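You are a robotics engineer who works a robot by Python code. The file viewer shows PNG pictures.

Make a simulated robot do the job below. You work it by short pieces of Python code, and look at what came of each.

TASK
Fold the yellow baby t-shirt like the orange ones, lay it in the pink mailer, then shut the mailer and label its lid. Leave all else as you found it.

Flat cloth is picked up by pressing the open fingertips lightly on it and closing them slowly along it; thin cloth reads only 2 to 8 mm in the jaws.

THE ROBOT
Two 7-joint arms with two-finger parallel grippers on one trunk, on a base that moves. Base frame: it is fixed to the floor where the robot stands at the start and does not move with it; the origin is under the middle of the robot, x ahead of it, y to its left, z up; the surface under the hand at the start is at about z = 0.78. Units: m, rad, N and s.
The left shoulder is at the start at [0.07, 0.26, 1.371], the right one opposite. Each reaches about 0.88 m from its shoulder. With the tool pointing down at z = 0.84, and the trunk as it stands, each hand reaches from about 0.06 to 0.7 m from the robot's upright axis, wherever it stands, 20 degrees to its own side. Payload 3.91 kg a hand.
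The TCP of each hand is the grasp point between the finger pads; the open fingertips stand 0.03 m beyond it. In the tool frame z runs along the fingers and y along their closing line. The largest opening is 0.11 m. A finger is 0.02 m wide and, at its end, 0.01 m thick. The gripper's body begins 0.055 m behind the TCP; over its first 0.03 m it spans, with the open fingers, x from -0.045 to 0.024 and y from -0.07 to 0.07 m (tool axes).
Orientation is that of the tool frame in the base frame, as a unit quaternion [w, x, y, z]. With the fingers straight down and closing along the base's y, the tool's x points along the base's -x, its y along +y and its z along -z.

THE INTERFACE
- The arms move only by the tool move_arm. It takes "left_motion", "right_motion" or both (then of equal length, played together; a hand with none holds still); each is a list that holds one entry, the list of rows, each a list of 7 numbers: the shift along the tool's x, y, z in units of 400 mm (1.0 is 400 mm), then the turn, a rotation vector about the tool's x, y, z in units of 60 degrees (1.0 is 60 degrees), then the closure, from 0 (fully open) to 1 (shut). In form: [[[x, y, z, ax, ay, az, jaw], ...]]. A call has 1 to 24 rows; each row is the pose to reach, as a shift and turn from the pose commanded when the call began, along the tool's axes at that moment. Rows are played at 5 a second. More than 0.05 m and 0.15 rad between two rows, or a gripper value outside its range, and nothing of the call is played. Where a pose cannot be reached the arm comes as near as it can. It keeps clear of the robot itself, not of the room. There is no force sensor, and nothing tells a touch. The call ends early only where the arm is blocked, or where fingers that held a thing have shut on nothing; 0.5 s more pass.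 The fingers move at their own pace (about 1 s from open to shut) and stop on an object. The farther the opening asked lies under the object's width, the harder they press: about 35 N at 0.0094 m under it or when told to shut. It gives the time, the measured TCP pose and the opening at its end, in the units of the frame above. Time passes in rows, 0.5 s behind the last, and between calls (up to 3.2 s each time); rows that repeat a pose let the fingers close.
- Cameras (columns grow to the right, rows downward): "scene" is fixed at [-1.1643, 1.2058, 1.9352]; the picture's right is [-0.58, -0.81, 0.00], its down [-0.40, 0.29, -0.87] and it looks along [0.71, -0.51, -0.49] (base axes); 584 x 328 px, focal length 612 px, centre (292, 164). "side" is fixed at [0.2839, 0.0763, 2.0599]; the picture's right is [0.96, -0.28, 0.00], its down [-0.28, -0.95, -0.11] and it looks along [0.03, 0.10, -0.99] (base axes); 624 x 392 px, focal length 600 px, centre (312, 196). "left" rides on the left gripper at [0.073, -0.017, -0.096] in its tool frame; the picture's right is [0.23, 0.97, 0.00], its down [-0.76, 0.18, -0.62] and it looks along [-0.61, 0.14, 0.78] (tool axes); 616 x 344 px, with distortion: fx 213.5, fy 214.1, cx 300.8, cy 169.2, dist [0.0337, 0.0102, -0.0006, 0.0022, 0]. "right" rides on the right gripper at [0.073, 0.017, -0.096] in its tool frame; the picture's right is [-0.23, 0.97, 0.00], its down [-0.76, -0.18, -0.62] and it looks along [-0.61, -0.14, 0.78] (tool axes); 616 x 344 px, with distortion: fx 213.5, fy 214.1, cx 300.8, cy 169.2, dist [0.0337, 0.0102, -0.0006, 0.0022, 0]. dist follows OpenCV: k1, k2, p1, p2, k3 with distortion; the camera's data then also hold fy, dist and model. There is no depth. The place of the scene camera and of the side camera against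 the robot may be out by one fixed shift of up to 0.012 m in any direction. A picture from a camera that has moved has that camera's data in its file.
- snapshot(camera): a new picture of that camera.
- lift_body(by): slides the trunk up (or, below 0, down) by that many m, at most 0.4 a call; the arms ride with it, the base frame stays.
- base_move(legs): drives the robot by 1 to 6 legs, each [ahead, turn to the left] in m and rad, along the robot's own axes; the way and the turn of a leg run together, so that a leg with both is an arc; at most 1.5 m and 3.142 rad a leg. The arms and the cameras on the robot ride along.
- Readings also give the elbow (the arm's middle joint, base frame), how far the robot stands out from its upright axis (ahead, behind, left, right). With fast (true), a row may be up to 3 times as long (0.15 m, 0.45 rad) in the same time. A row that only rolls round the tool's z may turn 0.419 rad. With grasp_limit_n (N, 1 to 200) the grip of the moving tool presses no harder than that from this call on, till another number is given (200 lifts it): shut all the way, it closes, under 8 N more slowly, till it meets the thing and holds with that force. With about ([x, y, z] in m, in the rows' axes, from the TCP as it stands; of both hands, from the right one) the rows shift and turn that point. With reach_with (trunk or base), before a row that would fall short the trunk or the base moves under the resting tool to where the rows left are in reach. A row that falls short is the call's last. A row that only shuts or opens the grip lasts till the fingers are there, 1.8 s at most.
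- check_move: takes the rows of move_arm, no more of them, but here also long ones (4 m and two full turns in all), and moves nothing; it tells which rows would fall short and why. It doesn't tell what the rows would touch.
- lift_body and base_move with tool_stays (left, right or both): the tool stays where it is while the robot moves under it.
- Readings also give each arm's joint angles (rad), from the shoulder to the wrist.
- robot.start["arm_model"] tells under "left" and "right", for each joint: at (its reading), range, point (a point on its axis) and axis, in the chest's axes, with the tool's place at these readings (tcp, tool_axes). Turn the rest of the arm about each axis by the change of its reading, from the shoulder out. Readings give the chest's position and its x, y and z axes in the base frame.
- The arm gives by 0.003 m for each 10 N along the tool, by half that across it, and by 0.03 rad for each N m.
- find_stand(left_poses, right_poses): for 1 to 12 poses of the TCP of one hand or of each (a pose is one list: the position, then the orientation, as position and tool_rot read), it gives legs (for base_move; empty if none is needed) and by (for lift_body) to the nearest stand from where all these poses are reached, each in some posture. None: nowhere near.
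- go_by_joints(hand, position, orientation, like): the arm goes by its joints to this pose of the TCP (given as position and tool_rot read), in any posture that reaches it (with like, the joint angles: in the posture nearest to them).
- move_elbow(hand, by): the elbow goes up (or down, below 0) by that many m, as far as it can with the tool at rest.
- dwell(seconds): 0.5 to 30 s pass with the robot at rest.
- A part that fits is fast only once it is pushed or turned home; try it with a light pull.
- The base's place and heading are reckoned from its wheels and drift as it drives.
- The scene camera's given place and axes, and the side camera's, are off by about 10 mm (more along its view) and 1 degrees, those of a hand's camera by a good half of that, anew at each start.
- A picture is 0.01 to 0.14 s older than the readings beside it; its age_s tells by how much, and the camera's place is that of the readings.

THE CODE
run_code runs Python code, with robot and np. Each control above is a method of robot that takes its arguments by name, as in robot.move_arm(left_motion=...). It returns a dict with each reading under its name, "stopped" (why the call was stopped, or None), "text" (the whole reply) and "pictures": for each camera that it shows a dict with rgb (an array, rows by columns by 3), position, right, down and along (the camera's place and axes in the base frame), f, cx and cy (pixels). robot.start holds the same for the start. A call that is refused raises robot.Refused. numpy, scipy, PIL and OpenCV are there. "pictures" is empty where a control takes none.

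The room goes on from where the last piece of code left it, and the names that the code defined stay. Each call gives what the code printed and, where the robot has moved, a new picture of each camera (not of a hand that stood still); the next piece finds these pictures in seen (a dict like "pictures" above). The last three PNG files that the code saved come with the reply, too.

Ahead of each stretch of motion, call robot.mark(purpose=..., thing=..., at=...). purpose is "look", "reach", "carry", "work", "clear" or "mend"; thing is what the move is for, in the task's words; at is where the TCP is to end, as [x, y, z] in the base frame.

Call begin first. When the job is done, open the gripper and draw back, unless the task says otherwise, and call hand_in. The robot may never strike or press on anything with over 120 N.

Request:
begin()

```text
The code runs in /workdir/runs/start0.
t: 0.0
left_position: [0.2826, 0.4211, 0.9687]
left_tool_rot: [0.0, -0.001, 1.0, 0.0]
left_grip_width: 0.11
left_joint angles: [0.953, 1.314, -1.471, 2.309, -1.286, -0.443, 2.494]
left_elbow: [0.174, 0.618, 1.301]
right_position: [0.3853, 0.0338, 0.9209]
right_tool_rot: [0.0, 0.0, 1.0, 0.0]
right_grip_width: 0.11
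right_joint angles: [0.342, -0.099, -1.018, 1.676, 0.59, -2.007, 0.457]
right_elbow: [0.211, -0.196, 1.025]
trunk travel left (down, up): [-0.881, 0.059]
robot x, y, heading: [-0.0042, -0.0029, 0.0]
stands out: [0.44, 0.28, 0.69, 0.32]
chest position: [0.0001, 0.0003, 1.3713]
chest axes: [[1.0, 0.0, -0.0001], [0.0, 1.0, -0.0003], [0.0001, 0.0003, 1.0]]
at 0 s; pictures: scene, right, left, side
```

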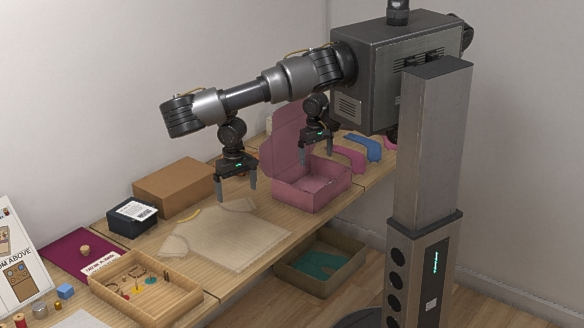

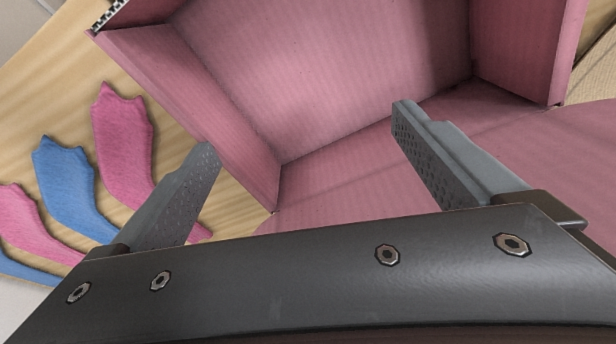

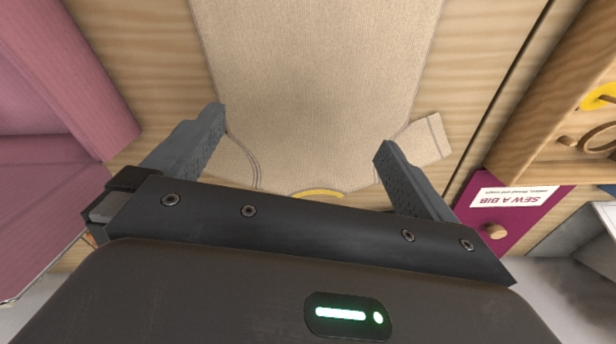

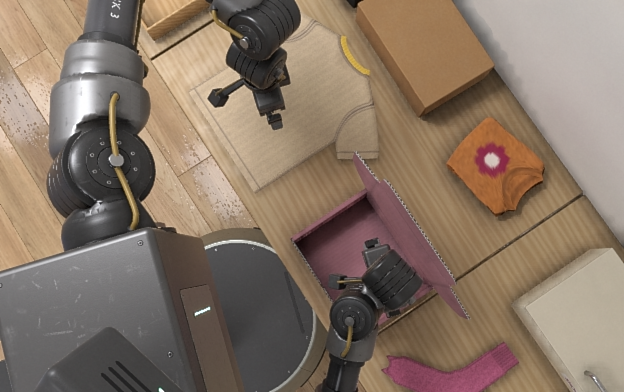

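```python
import numpy as np, cv2, pickle
from PIL import Image
S=robot.start
print(S.keys())
print(S['text'] if 'text' in S else '')
for k,p in S['pictures'].items():
    print(k,{a:(b if a!='rgb' else b.shape) for a,b in p.items()})
print(S['arm_model'])
def up(p,name,box=None,s=3):
    im=p['rgb'] if isinstance(p,dict) else p
    if box: im=im[box[1]:box[3],box[0]:box[2]]
    Image.fromarray(cv2.resize(im,None,fx=s,fy=s,interpolation=cv2.INTER_CUBIC)).save(name)
up(S['pictures']['scene'],'a.png',s=3)
up(S['pictures']['side'],'b.png',s=3)
```

```text
dict_keys(['stopped', 'text', 't', 'left_position', 'left_tool_rot', 'left_grip_width', 'left_joint angles', 'left_elbow', 'right_position', 'right_tool_rot', 'right_grip_width', 'right_joint angles', 'right_elbow', 'trunk travel left (down, up)', 'robot x, y, heading', 'stands out', 'chest position', 'chest axes', 'pictures', 'arm_model'])
t: 0.0
left_position: [0.2826, 0.4211, 0.9687]
left_tool_rot: [0.0, -0.001, 1.0, 0.0]
left_grip_width: 0.11
left_joint angles: [0.953, 1.314, -1.471, 2.309, -1.286, -0.443, 2.494]
left_elbow: [0.174, 0.618, 1.301]
right_position: [0.3853, 0.0338, 0.9209]
right_tool_rot: [0.0, 0.0, 1.0, 0.0]
right_grip_width: 0.11
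right_joint angles: [0.342, -0.099, -1.018, 1.676, 0.59, -2.007, 0.457]
right_elbow: [0.211, -0.196, 1.025]
trunk travel left (down, up): [-0.881, 0.059]
robot x, y, heading: [-0.0042, -0.0029, 0.0]
stands out: [0.44, 0.28, 0.69, 0.32]
chest position: [0.0001, 0.0003, 1.3713]
chest axes: [[1.0, 0.0, -0.0001], [0.0, 1.0, -0.0003], [0.0001, 0.0003, 1.0]]
scene {'position': array([-1.1643,  1.2058,  1.9352]), 'right': array([-0.5829, -0.8125,  0.    ]), 'down': array([-0.3978,  0.2854, -0.872 ]), 'along': array([ 0.7085, -0.5083, -0.4896]), 'f': 612.1, 'cx': 292.0, 'cy': 164.0, 'age_s': 0.078, 'rgb': (328, 584, 3)}
right {'position': array([0.3125, 0.0511, 1.0168]), 'right': array([ 2.266e-01,  9.740e-01, -2.000e-04]), 'down': array([ 0.7615, -0.177 ,  0.6236]), 'along': array([ 0.6073, -0.1415, -0.7818]), 'f': 213.5, 'cx': 300.8, 'cy': 169.2, 'fy': 214.1, 'dist': array([ 0.0337,  0.0102, -0.0006,  0.0022,  0.    ]), 'model': 'radial', 'age_s': 0.099, 'rgb': (344, 616, 3)}
left {'position': array([0.2096, 0.4035, 1.0651]), 'right': array([-2.291e-01,  9.734e-01, -6.000e-04]), 'down': array([0.7611, 0.1795, 0.6233]), 'along': array([ 0.6068,  0.1423, -0.7821]), 'f': 213.5, 'cx': 300.8, 'cy': 169.2, 'fy': 214.1, 'dist': array([ 0.0337,  0.0102, -0.0006,  0.0022,  0.    ]), 'model': 'radial', 'age_s': 0.097, 'rgb': (344, 616, 3)}
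side {'position': array([0.2839, 0.0763, 2.0599]), 'right': array([ 0.9589, -0.2839,  0.    ]), 'down': array([-0.2822, -0.9532, -0.1084]), 'along': array([ 0.0308,  0.104 , -0.9941]), 'f': 599.7, 'cx': 312.0, 'cy': 196.0, 'age_s': 0.071, 'rgb': (392, 624, 3)}
{'left': {'at': [0.9533, 1.31476, -1.47131, 2.30907, -1.28613, -0.44401, 2.49373], 'range': [[-1.15192, 2.96706], [-0.40143, 2.56563], [-2.56563, 2.56563], [0.03491, 2.51327], [-1.46608, 1.46608], [-2.00713, 2.00713], [-3.00197, 3.00197]], 'point': [[0.0699, 0.1874, 0.0001], [0.0699, 0.2598, 0.0001], [0.0933, 0.3696, -0.0165], [0.1741, 0.6181, -0.07], [0.3088, 0.4406, -0.1422], [0.2823, 0.4205, -0.2122], [0.2823, 0.4206, -0.2672]], 'axis': [[0.0, -1.0, -0.0003], [0.5789, -0.0002, 0.8154], [-0.2066, -0.9674, 0.1464], [-0.4977, -0.0249, -0.867], [-0.7198, -0.5459, 0.4289], [-0.6043, 0.7968, 0.0001], [-0.0005, -0.0005, 1.0]], 'slides': [False, False, False, False, False, False, False], 'tcp': [0.2824, 0.4206, -0.4022], 'tool_axes': [[-1.0, -0.001, -0.0005], [-0.001, 1.0, 0.0005], [0.0005, 0.0005, -1.0]]}, 'right': {'at': [0.34139, -0.09948, -1.01718, 1.67552, 0.5901, -2.00783, 0.4571], 'range': [[-1.15192, 2.96706], [-0.40143, 2.56563], [-2.56563, 2.56563], [0.03491, 2.51327], [-1.46608, 1.46608], [-2.00713, 2.00713], [-3.00197, 3.00197]], 'point': [[0.0699, -0.1881, 0.0], [0.0699, -0.2605, 0.0], [0.1077, -0.2492, -0.1064], [0.2105, -0.1966, -0.3468], [0.322, 0.0022, -0.2931], [0.385, 0.0331, -0.2602], [0.385, 0.0332, -0.3152]], 'axis': [[0.0, -1.0, -0.0003], [-0.9422, 0.0001, -0.335], [0.3333, 0.0996, -0.9375], [0.819, -0.5233, 0.2356], [0.3803, 0.1875, -0.9057], [0.4413, -0.8973, -0.0004], [0.0006, 0.0008, -1.0]], 'slides': [False, False, False, False, False, False, False], 'tcp': [0.3851, 0.0333, -0.4502], 'tool_axes':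 [[-1.0, 0.0, -0.0006], [0.0, 1.0, 0.0008], [0.0006, 0.0008, -1.0]]}}
at 0 s; pictures: a.png, b.png
```

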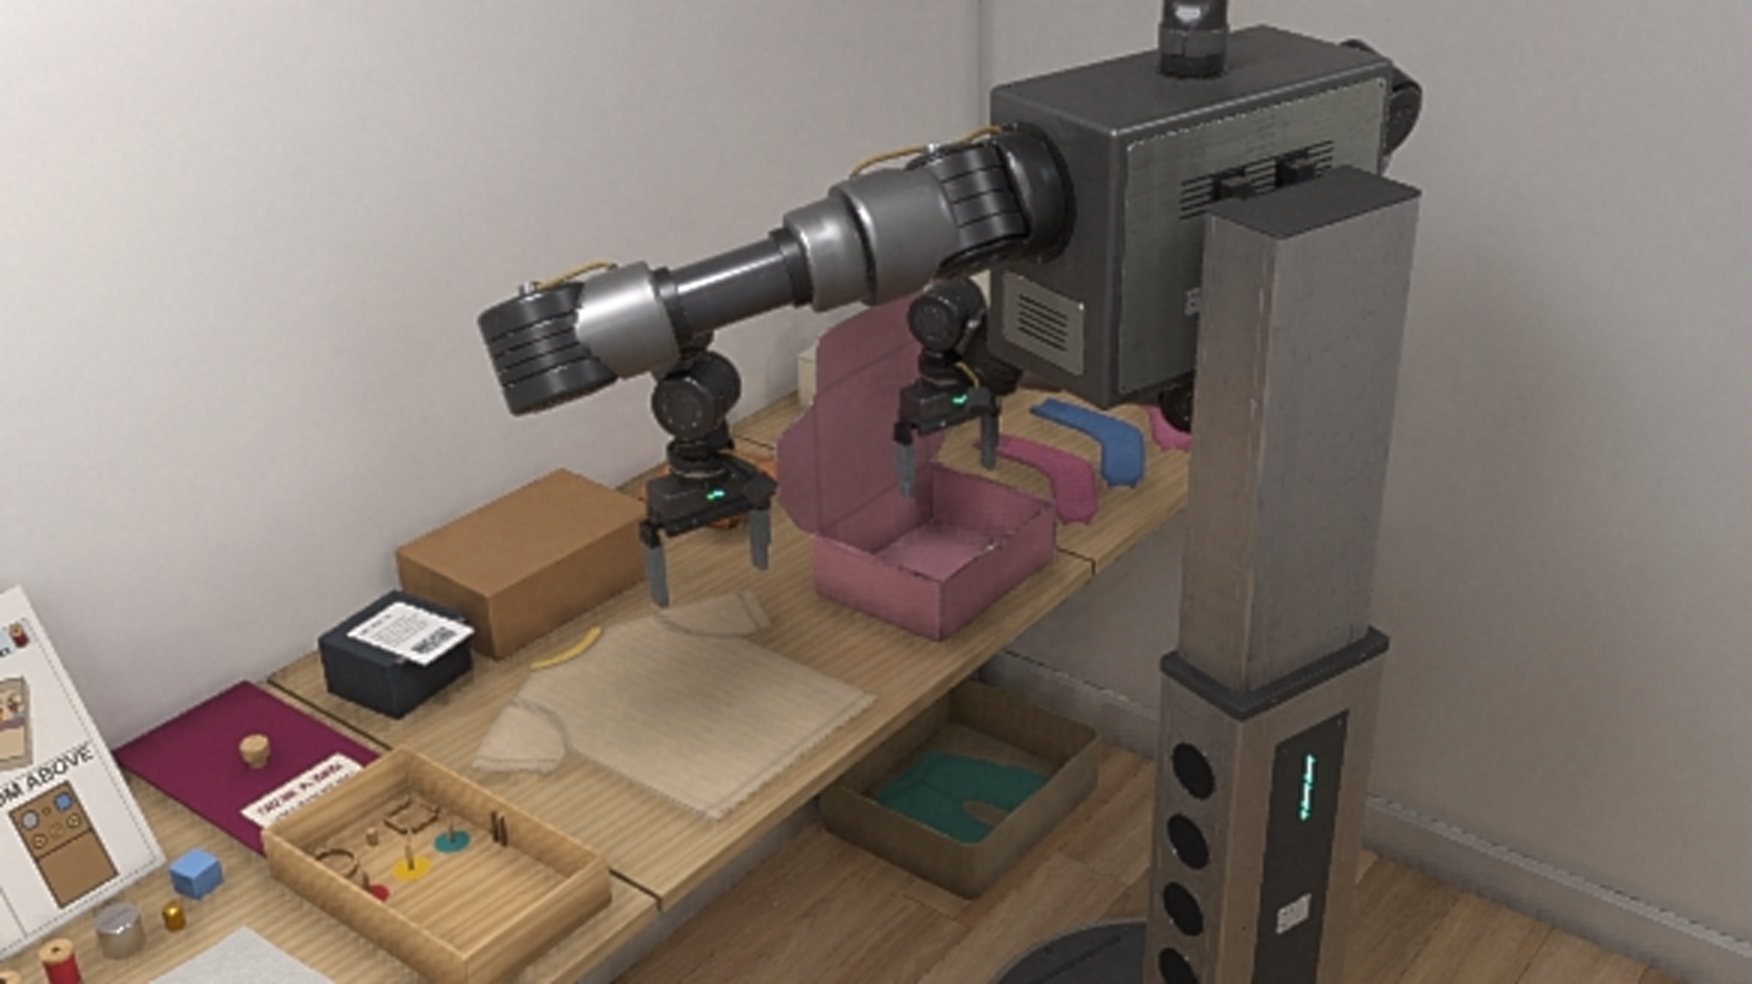

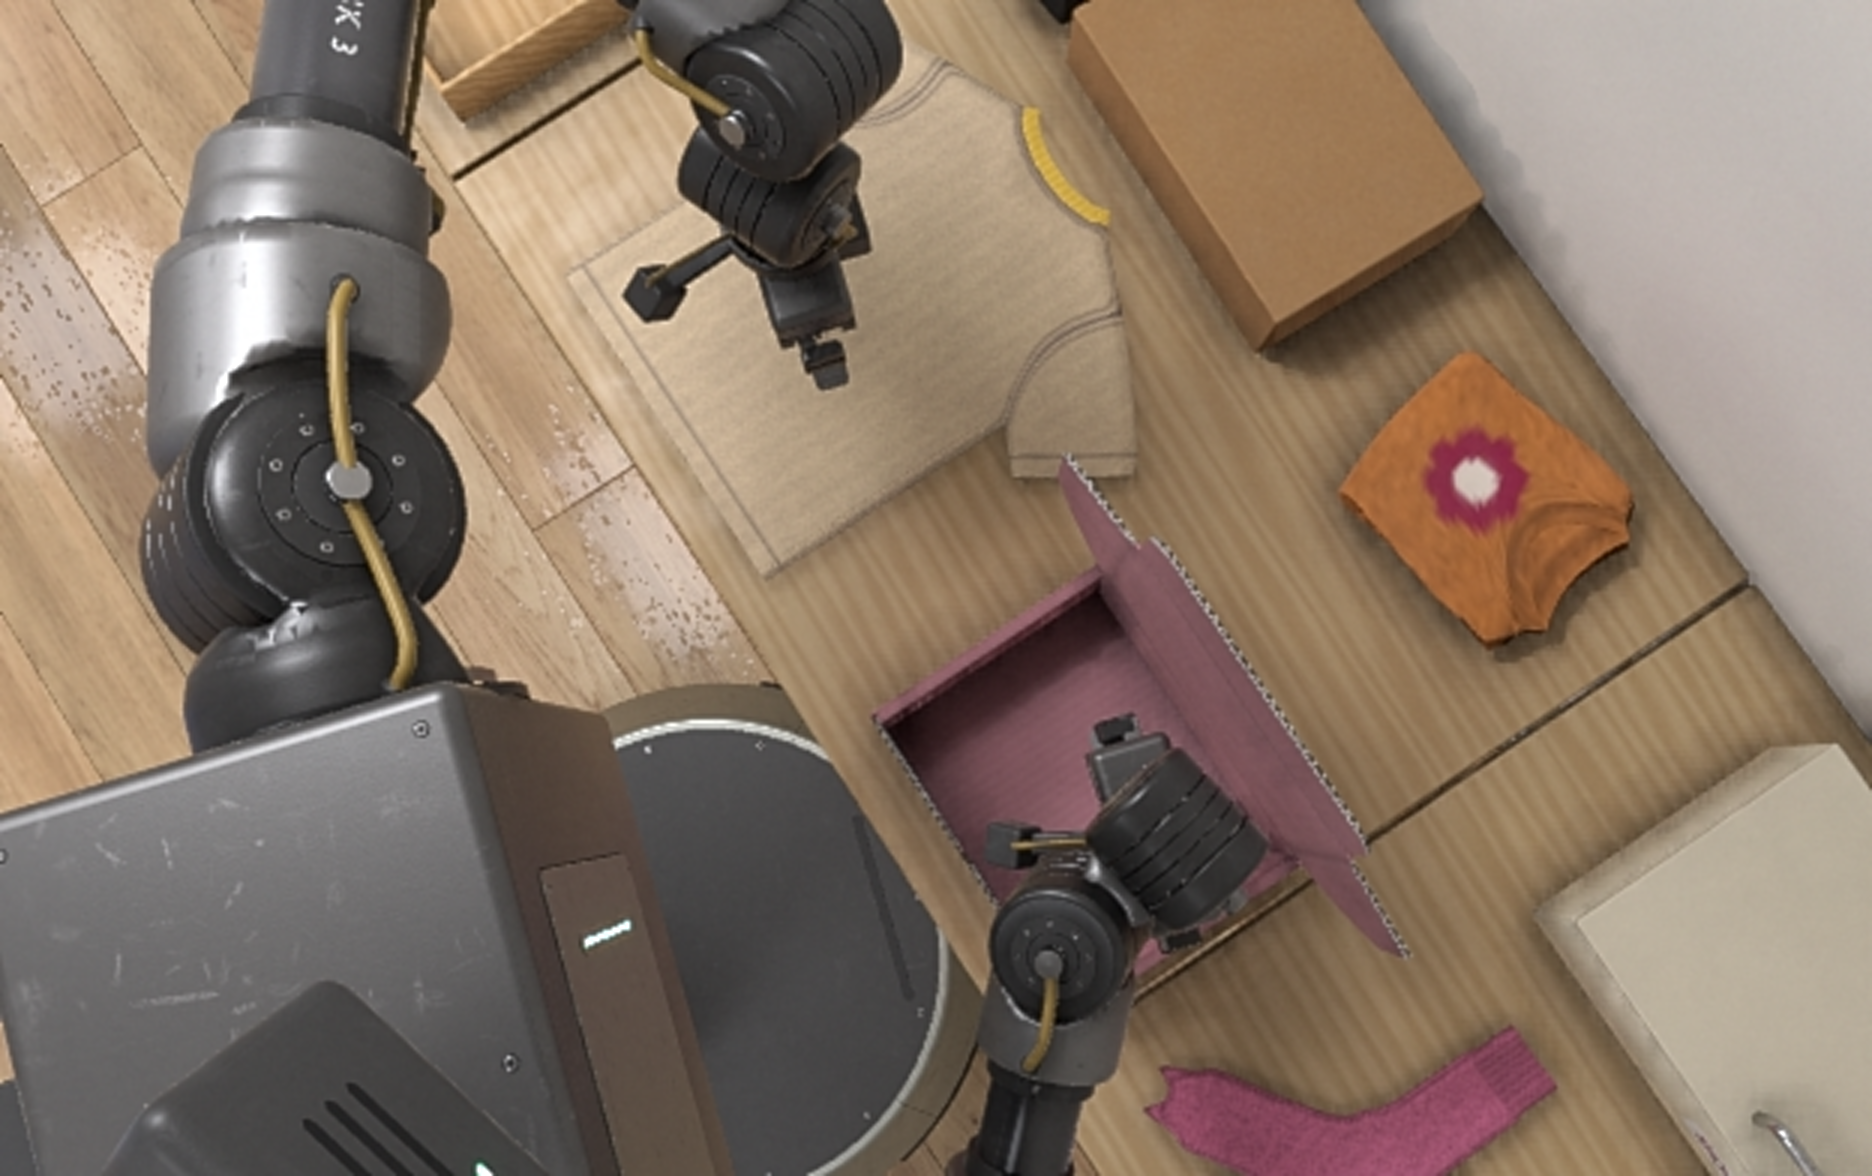

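```python
P=S['pictures']
up(P['scene'],'a.png',(240,85,370,225),s=8)
up(P['side'],'b.png',(430,100,560,230),s=8)
up(P['right'],'c.png',s=3)
```

```text
at 0 s; pictures: a.png, b.png, c.png
```

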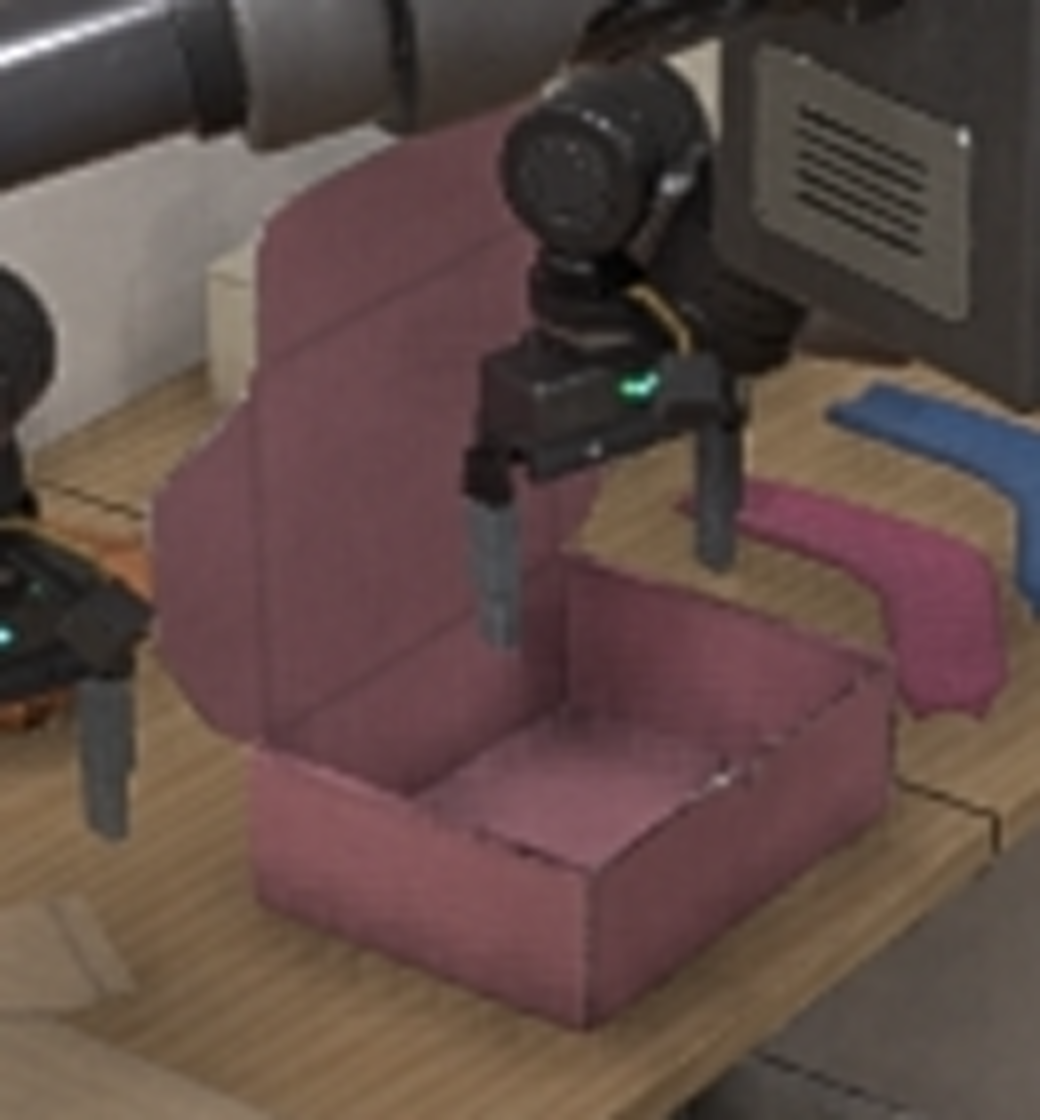

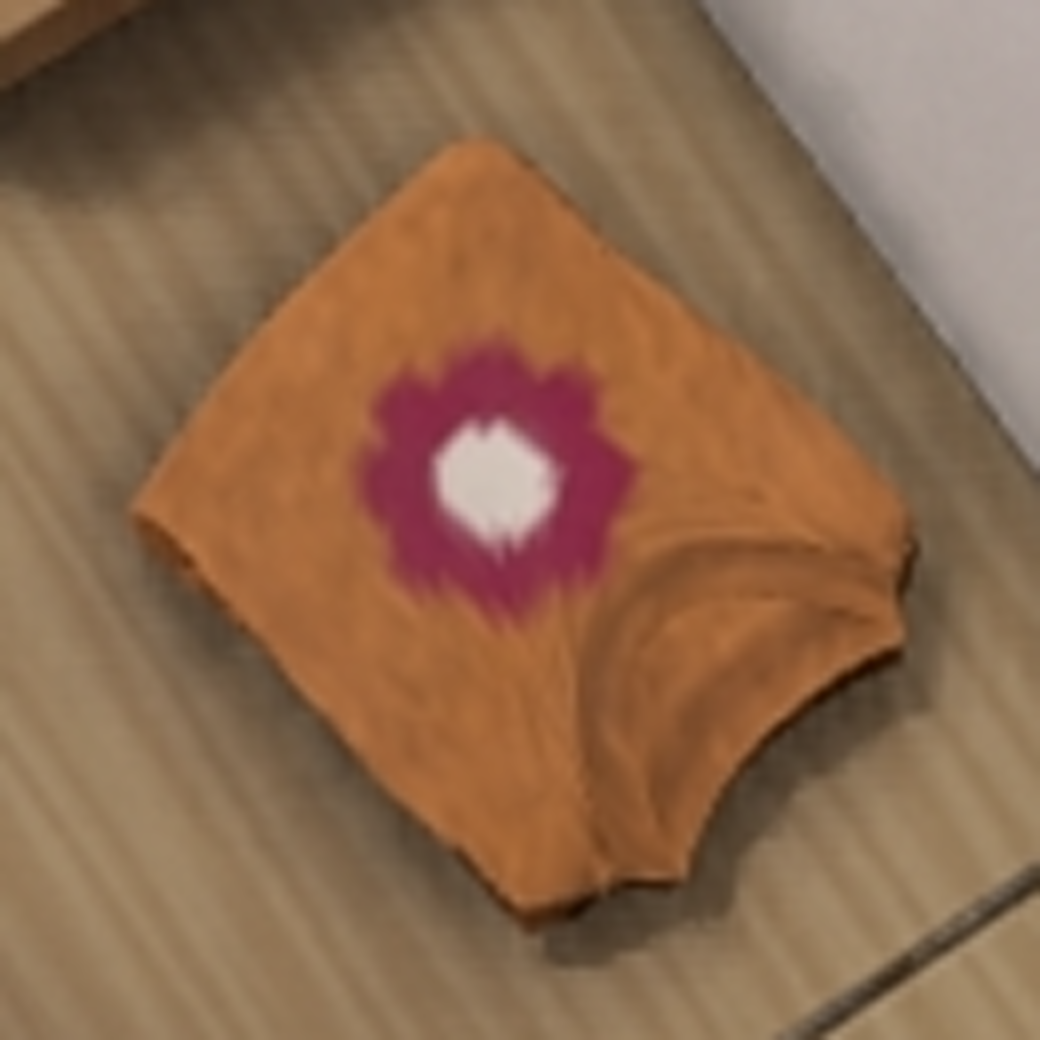

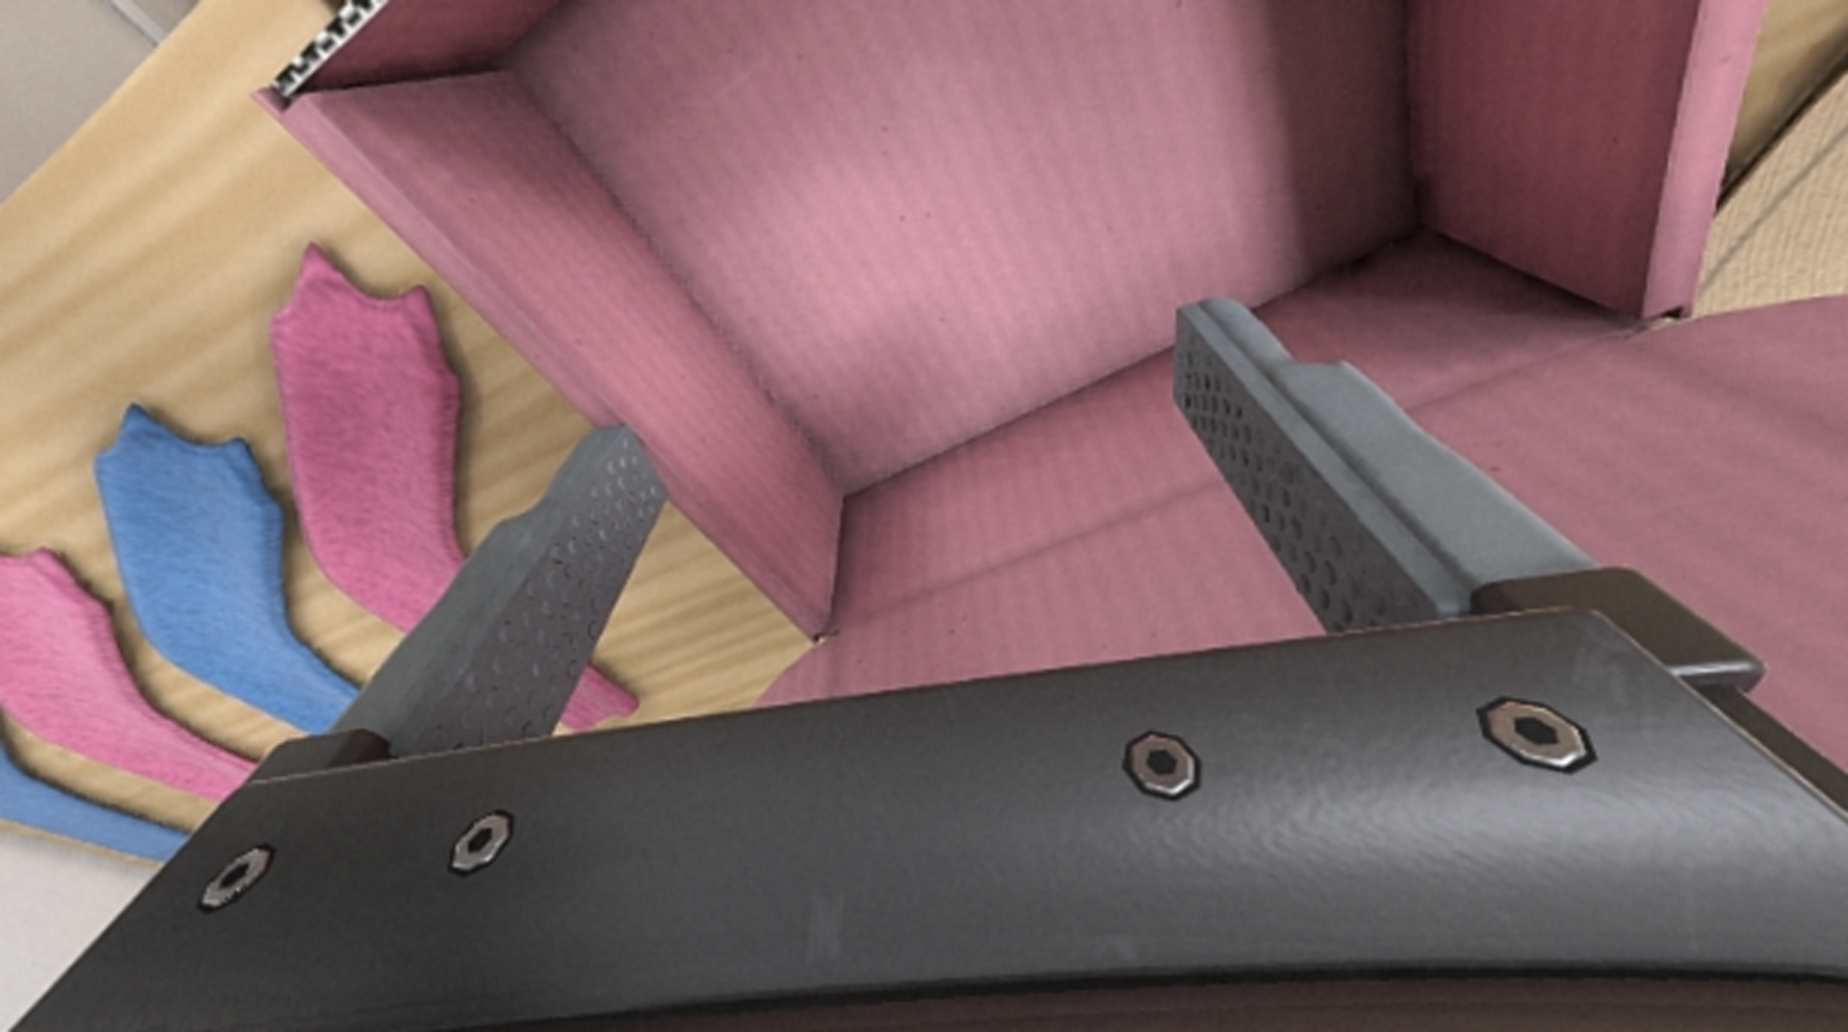

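```python
up(P['scene'],'a.png',(90,140,300,290),s=7)
up(P['side'],'b.png',(270,130,490,350),s=6)
up(P['left'],'c.png',s=3)
```

```text
at 0 s; pictures: a.png, b.png, c.png
```

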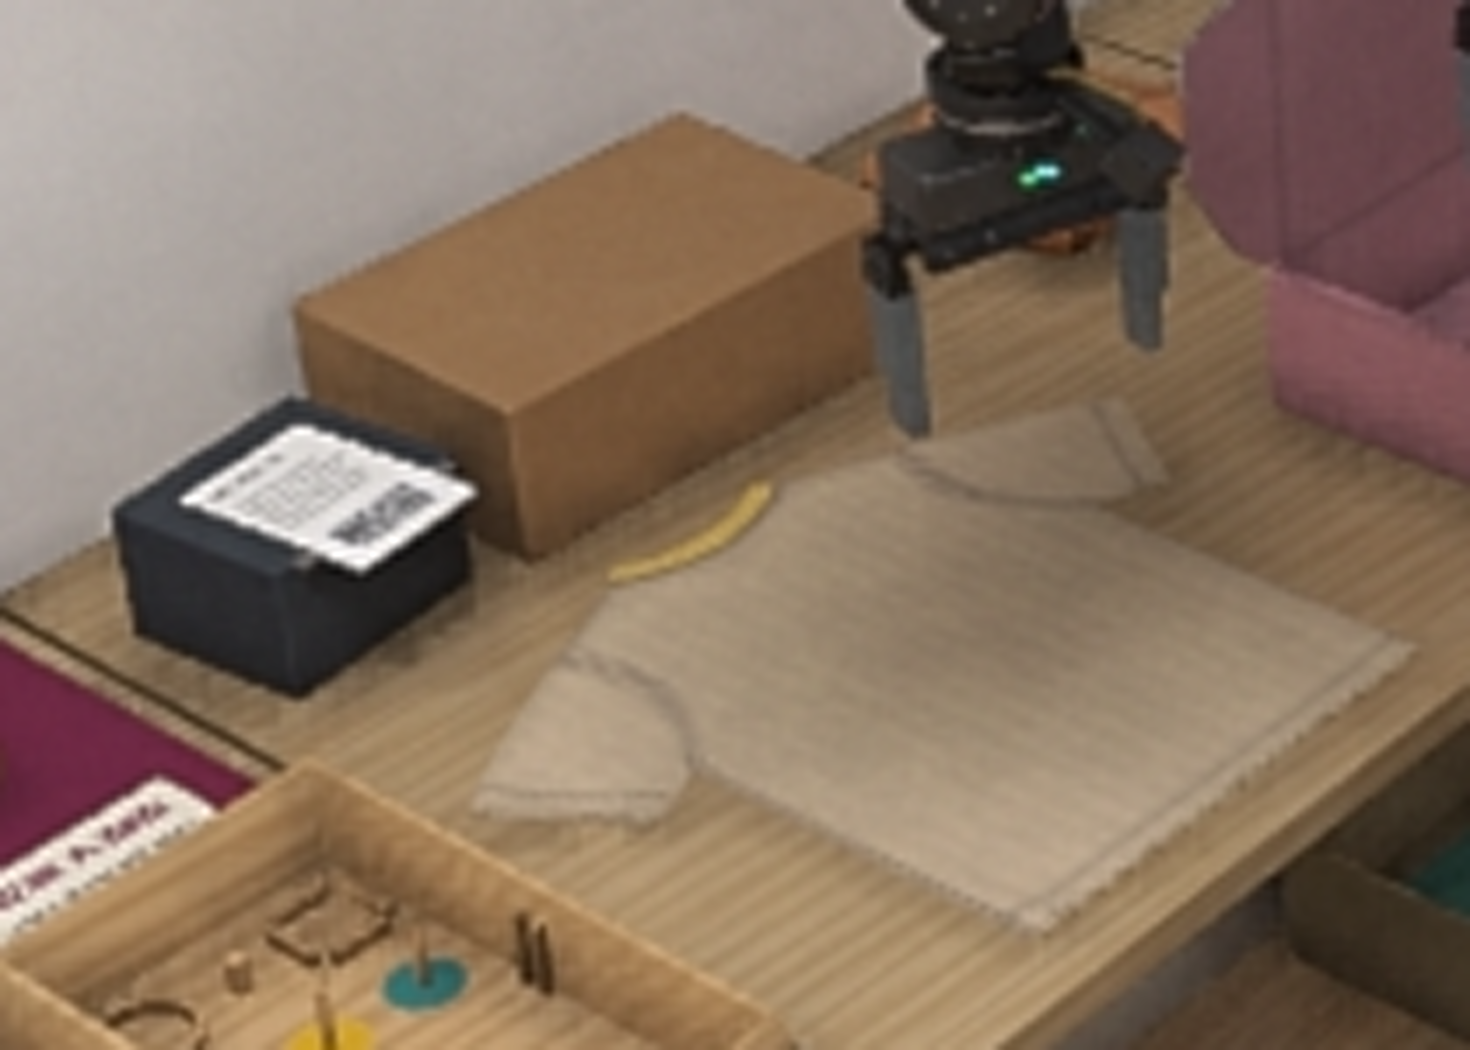

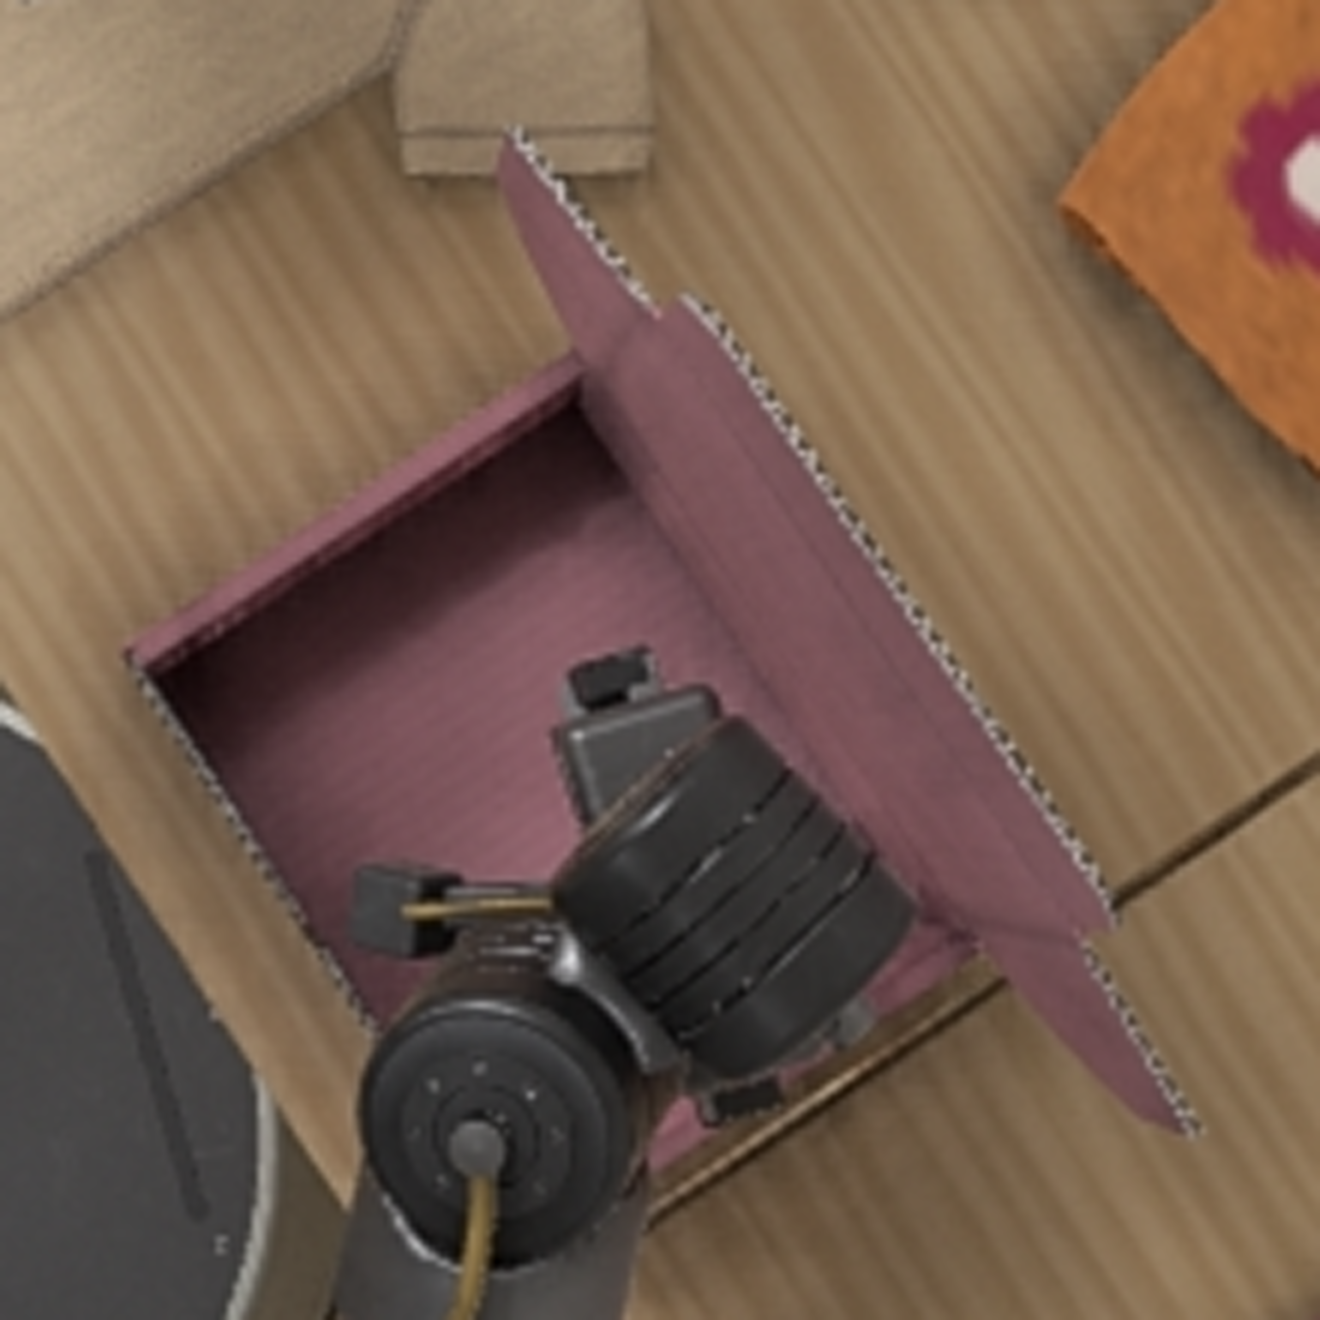

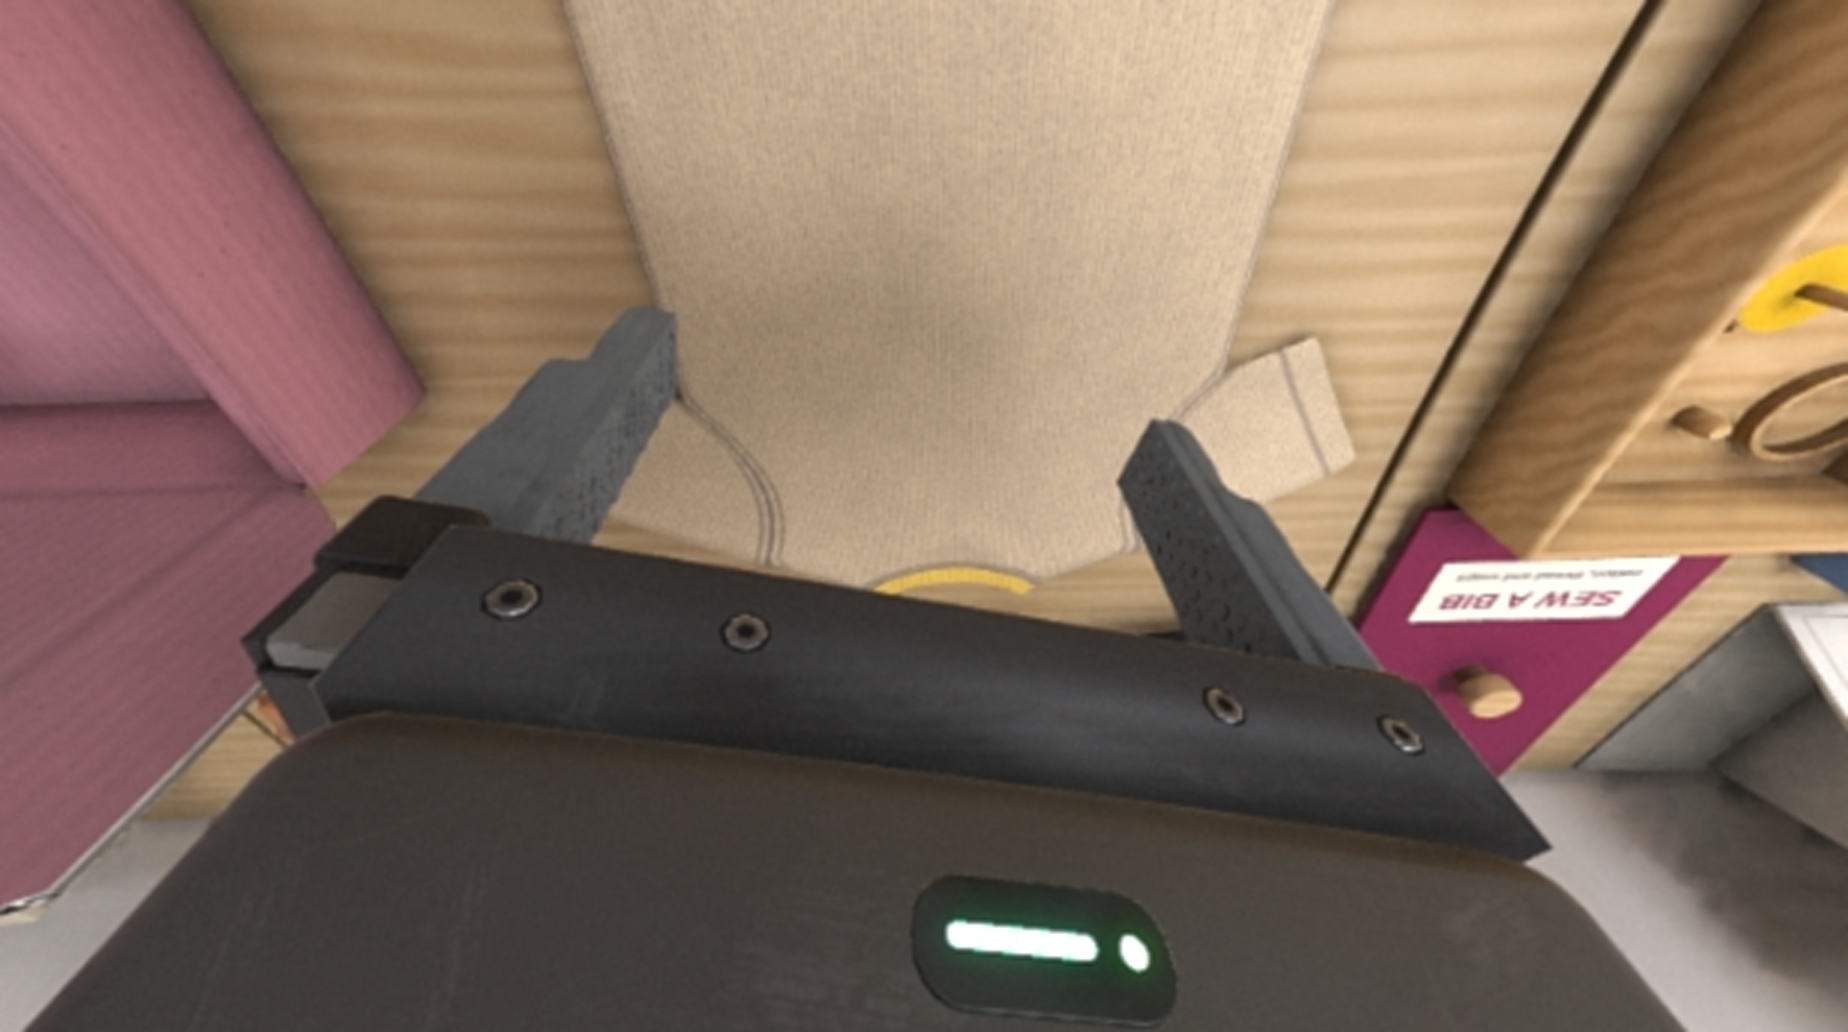

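```python
from scipy.spatial.transform import Rotation as Rot, Slerp
def Kd(p):
    K=np.array([[p['f'],0,p['cx']],[0,p.get('fy',p['f']),p['cy']],[0,0,1.]])
    d=np.array(p.get('dist',np.zeros(5)),float)
    return K,d
def Rc(p):
    M=np.array([p['right'],p['down'],p['along']],float)
    U,_,V=np.linalg.svd(M); return U@V
OFF=0.5 # pixel centre convention: my (u,v) are continuous coords with the corner at 0
def ray(p,u,v):
    K,d=Kd(p)
    x=cv2.undistortPoints(np.array([[[u,v]]],float),K,d)[0,0]
    r=Rc(p).T@np.array([x[0],x[1],1.]); return r/np.linalg.norm(r)
def onz(p,u,v,z):
    r=ray(p,u,v); o=np.array(p['position']); return o+r*(z-o[2])/r[2]
def proj(p,X):
    X=np.atleast_2d(X); c=(X-np.array(p['position']))@Rc(p).T
    K,d=Kd(p)
    x=c[:,0]/c[:,2]; y=c[:,1]/c[:,2]; r2=x*x+y*y
    k=1+d[0]*r2+d[1]*r2*r2+d[4]*r2**3
    xd=x*k+2*d[2]*x*y+d[3]*(r2+2*x*x); yd=y*k+d[2]*(r2+2*y*y)+2*d[3]*x*y
    uv=np.stack([K[0,0]*xd+K[0,2],K[1,1]*yd+K[1,2]],1)
    uv[c[:,2]<=0.005]=-1e4
    return uv
def tri(obs):
    A=np.zeros((3,3));b=np.zeros(3)
    for p,u,v in obs:
        r=ray(p,u,v);M=np.eye(3)-np.outer(r,r);A+=M;b+=M@np.array(p['position'])
    X=np.linalg.solve(A,b)
    return X,[np.round(proj(p,X)[0]-[u,v],1) for p,u,v in obs]
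def ortho(p,z,xr,yr,res=0.0005,name=None,grid=0.05,frame=None):
    # picture: up = +x, left = +y   (frame=(origin xy, angle) for turned axes)
    xs=np.arange(xr[1],xr[0],-res); ys=np.arange(yr[1],yr[0],-res)
    X,Y=np.meshgrid(xs,ys,indexing='ij')
    if frame is not None:
        o,a=frame; Xw=o[0]+X*np.cos(a)-Y*np.sin(a); Yw=o[1]+X*np.sin(a)+Y*np.cos(a)
    else: Xw,Yw=X,Y
    uv=proj(p,np.stack([Xw.ravel(),Yw.ravel(),np.full(X.size,z)],1)).astype(np.float32)-OFF
    im=cv2.remap(p['rgb'],uv[:,0].reshape(X.shape),uv[:,1].reshape(X.shape),cv2.INTER_CUBIC).copy()
    if grid:
        ov=im.copy()
        for x in np.arange(np.ceil(xr[0]/grid)*grid,xr[1],grid):
            r=int(round((xr[1]-x)/res)); cv2.line(ov,(0,r),(im.shape[1],r),(0,255,255),1); cv2.putText(im,'%.2f'%x,(2,r-2),0,0.5,(0,0,255),1);cv2.putText(ov,'%.2f'%x,(2,r-2),0,0.5,(0,0,255),1)
        for y in np.arange(np.ceil(yr[0]/grid)*grid,yr[1],grid):
            c=int(round((yr[1]-y)/res)); cv2.line(ov,(c,0),(c,im.shape[0]),(0,255,255),1); cv2.putText(im,'%.2f'%y,(c+2,14),0,0.5,(0,0,255),1);cv2.putText(ov,'%.2f'%y,(c+2,14),0,0.5,(0,0,255),1)
        im=cv2.addWeighted(im,0.65,ov,0.35,0)
    if name: Image.fromarray(im).save(name)
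    return im
ortho(P['side'],0.78,(0.05,0.9),(-0.25,0.8),0.0008,'a.png')
ortho(P['scene'],0.78,(0.05,0.9),(-0.25,0.8),0.0008,'b.png')
ortho(P['left'],0.78,(0.05,0.9),(-0.25,0.8),0.0008,'c.png');
```

```text
at 0 s; pictures: a.png, b.png, c.png
```

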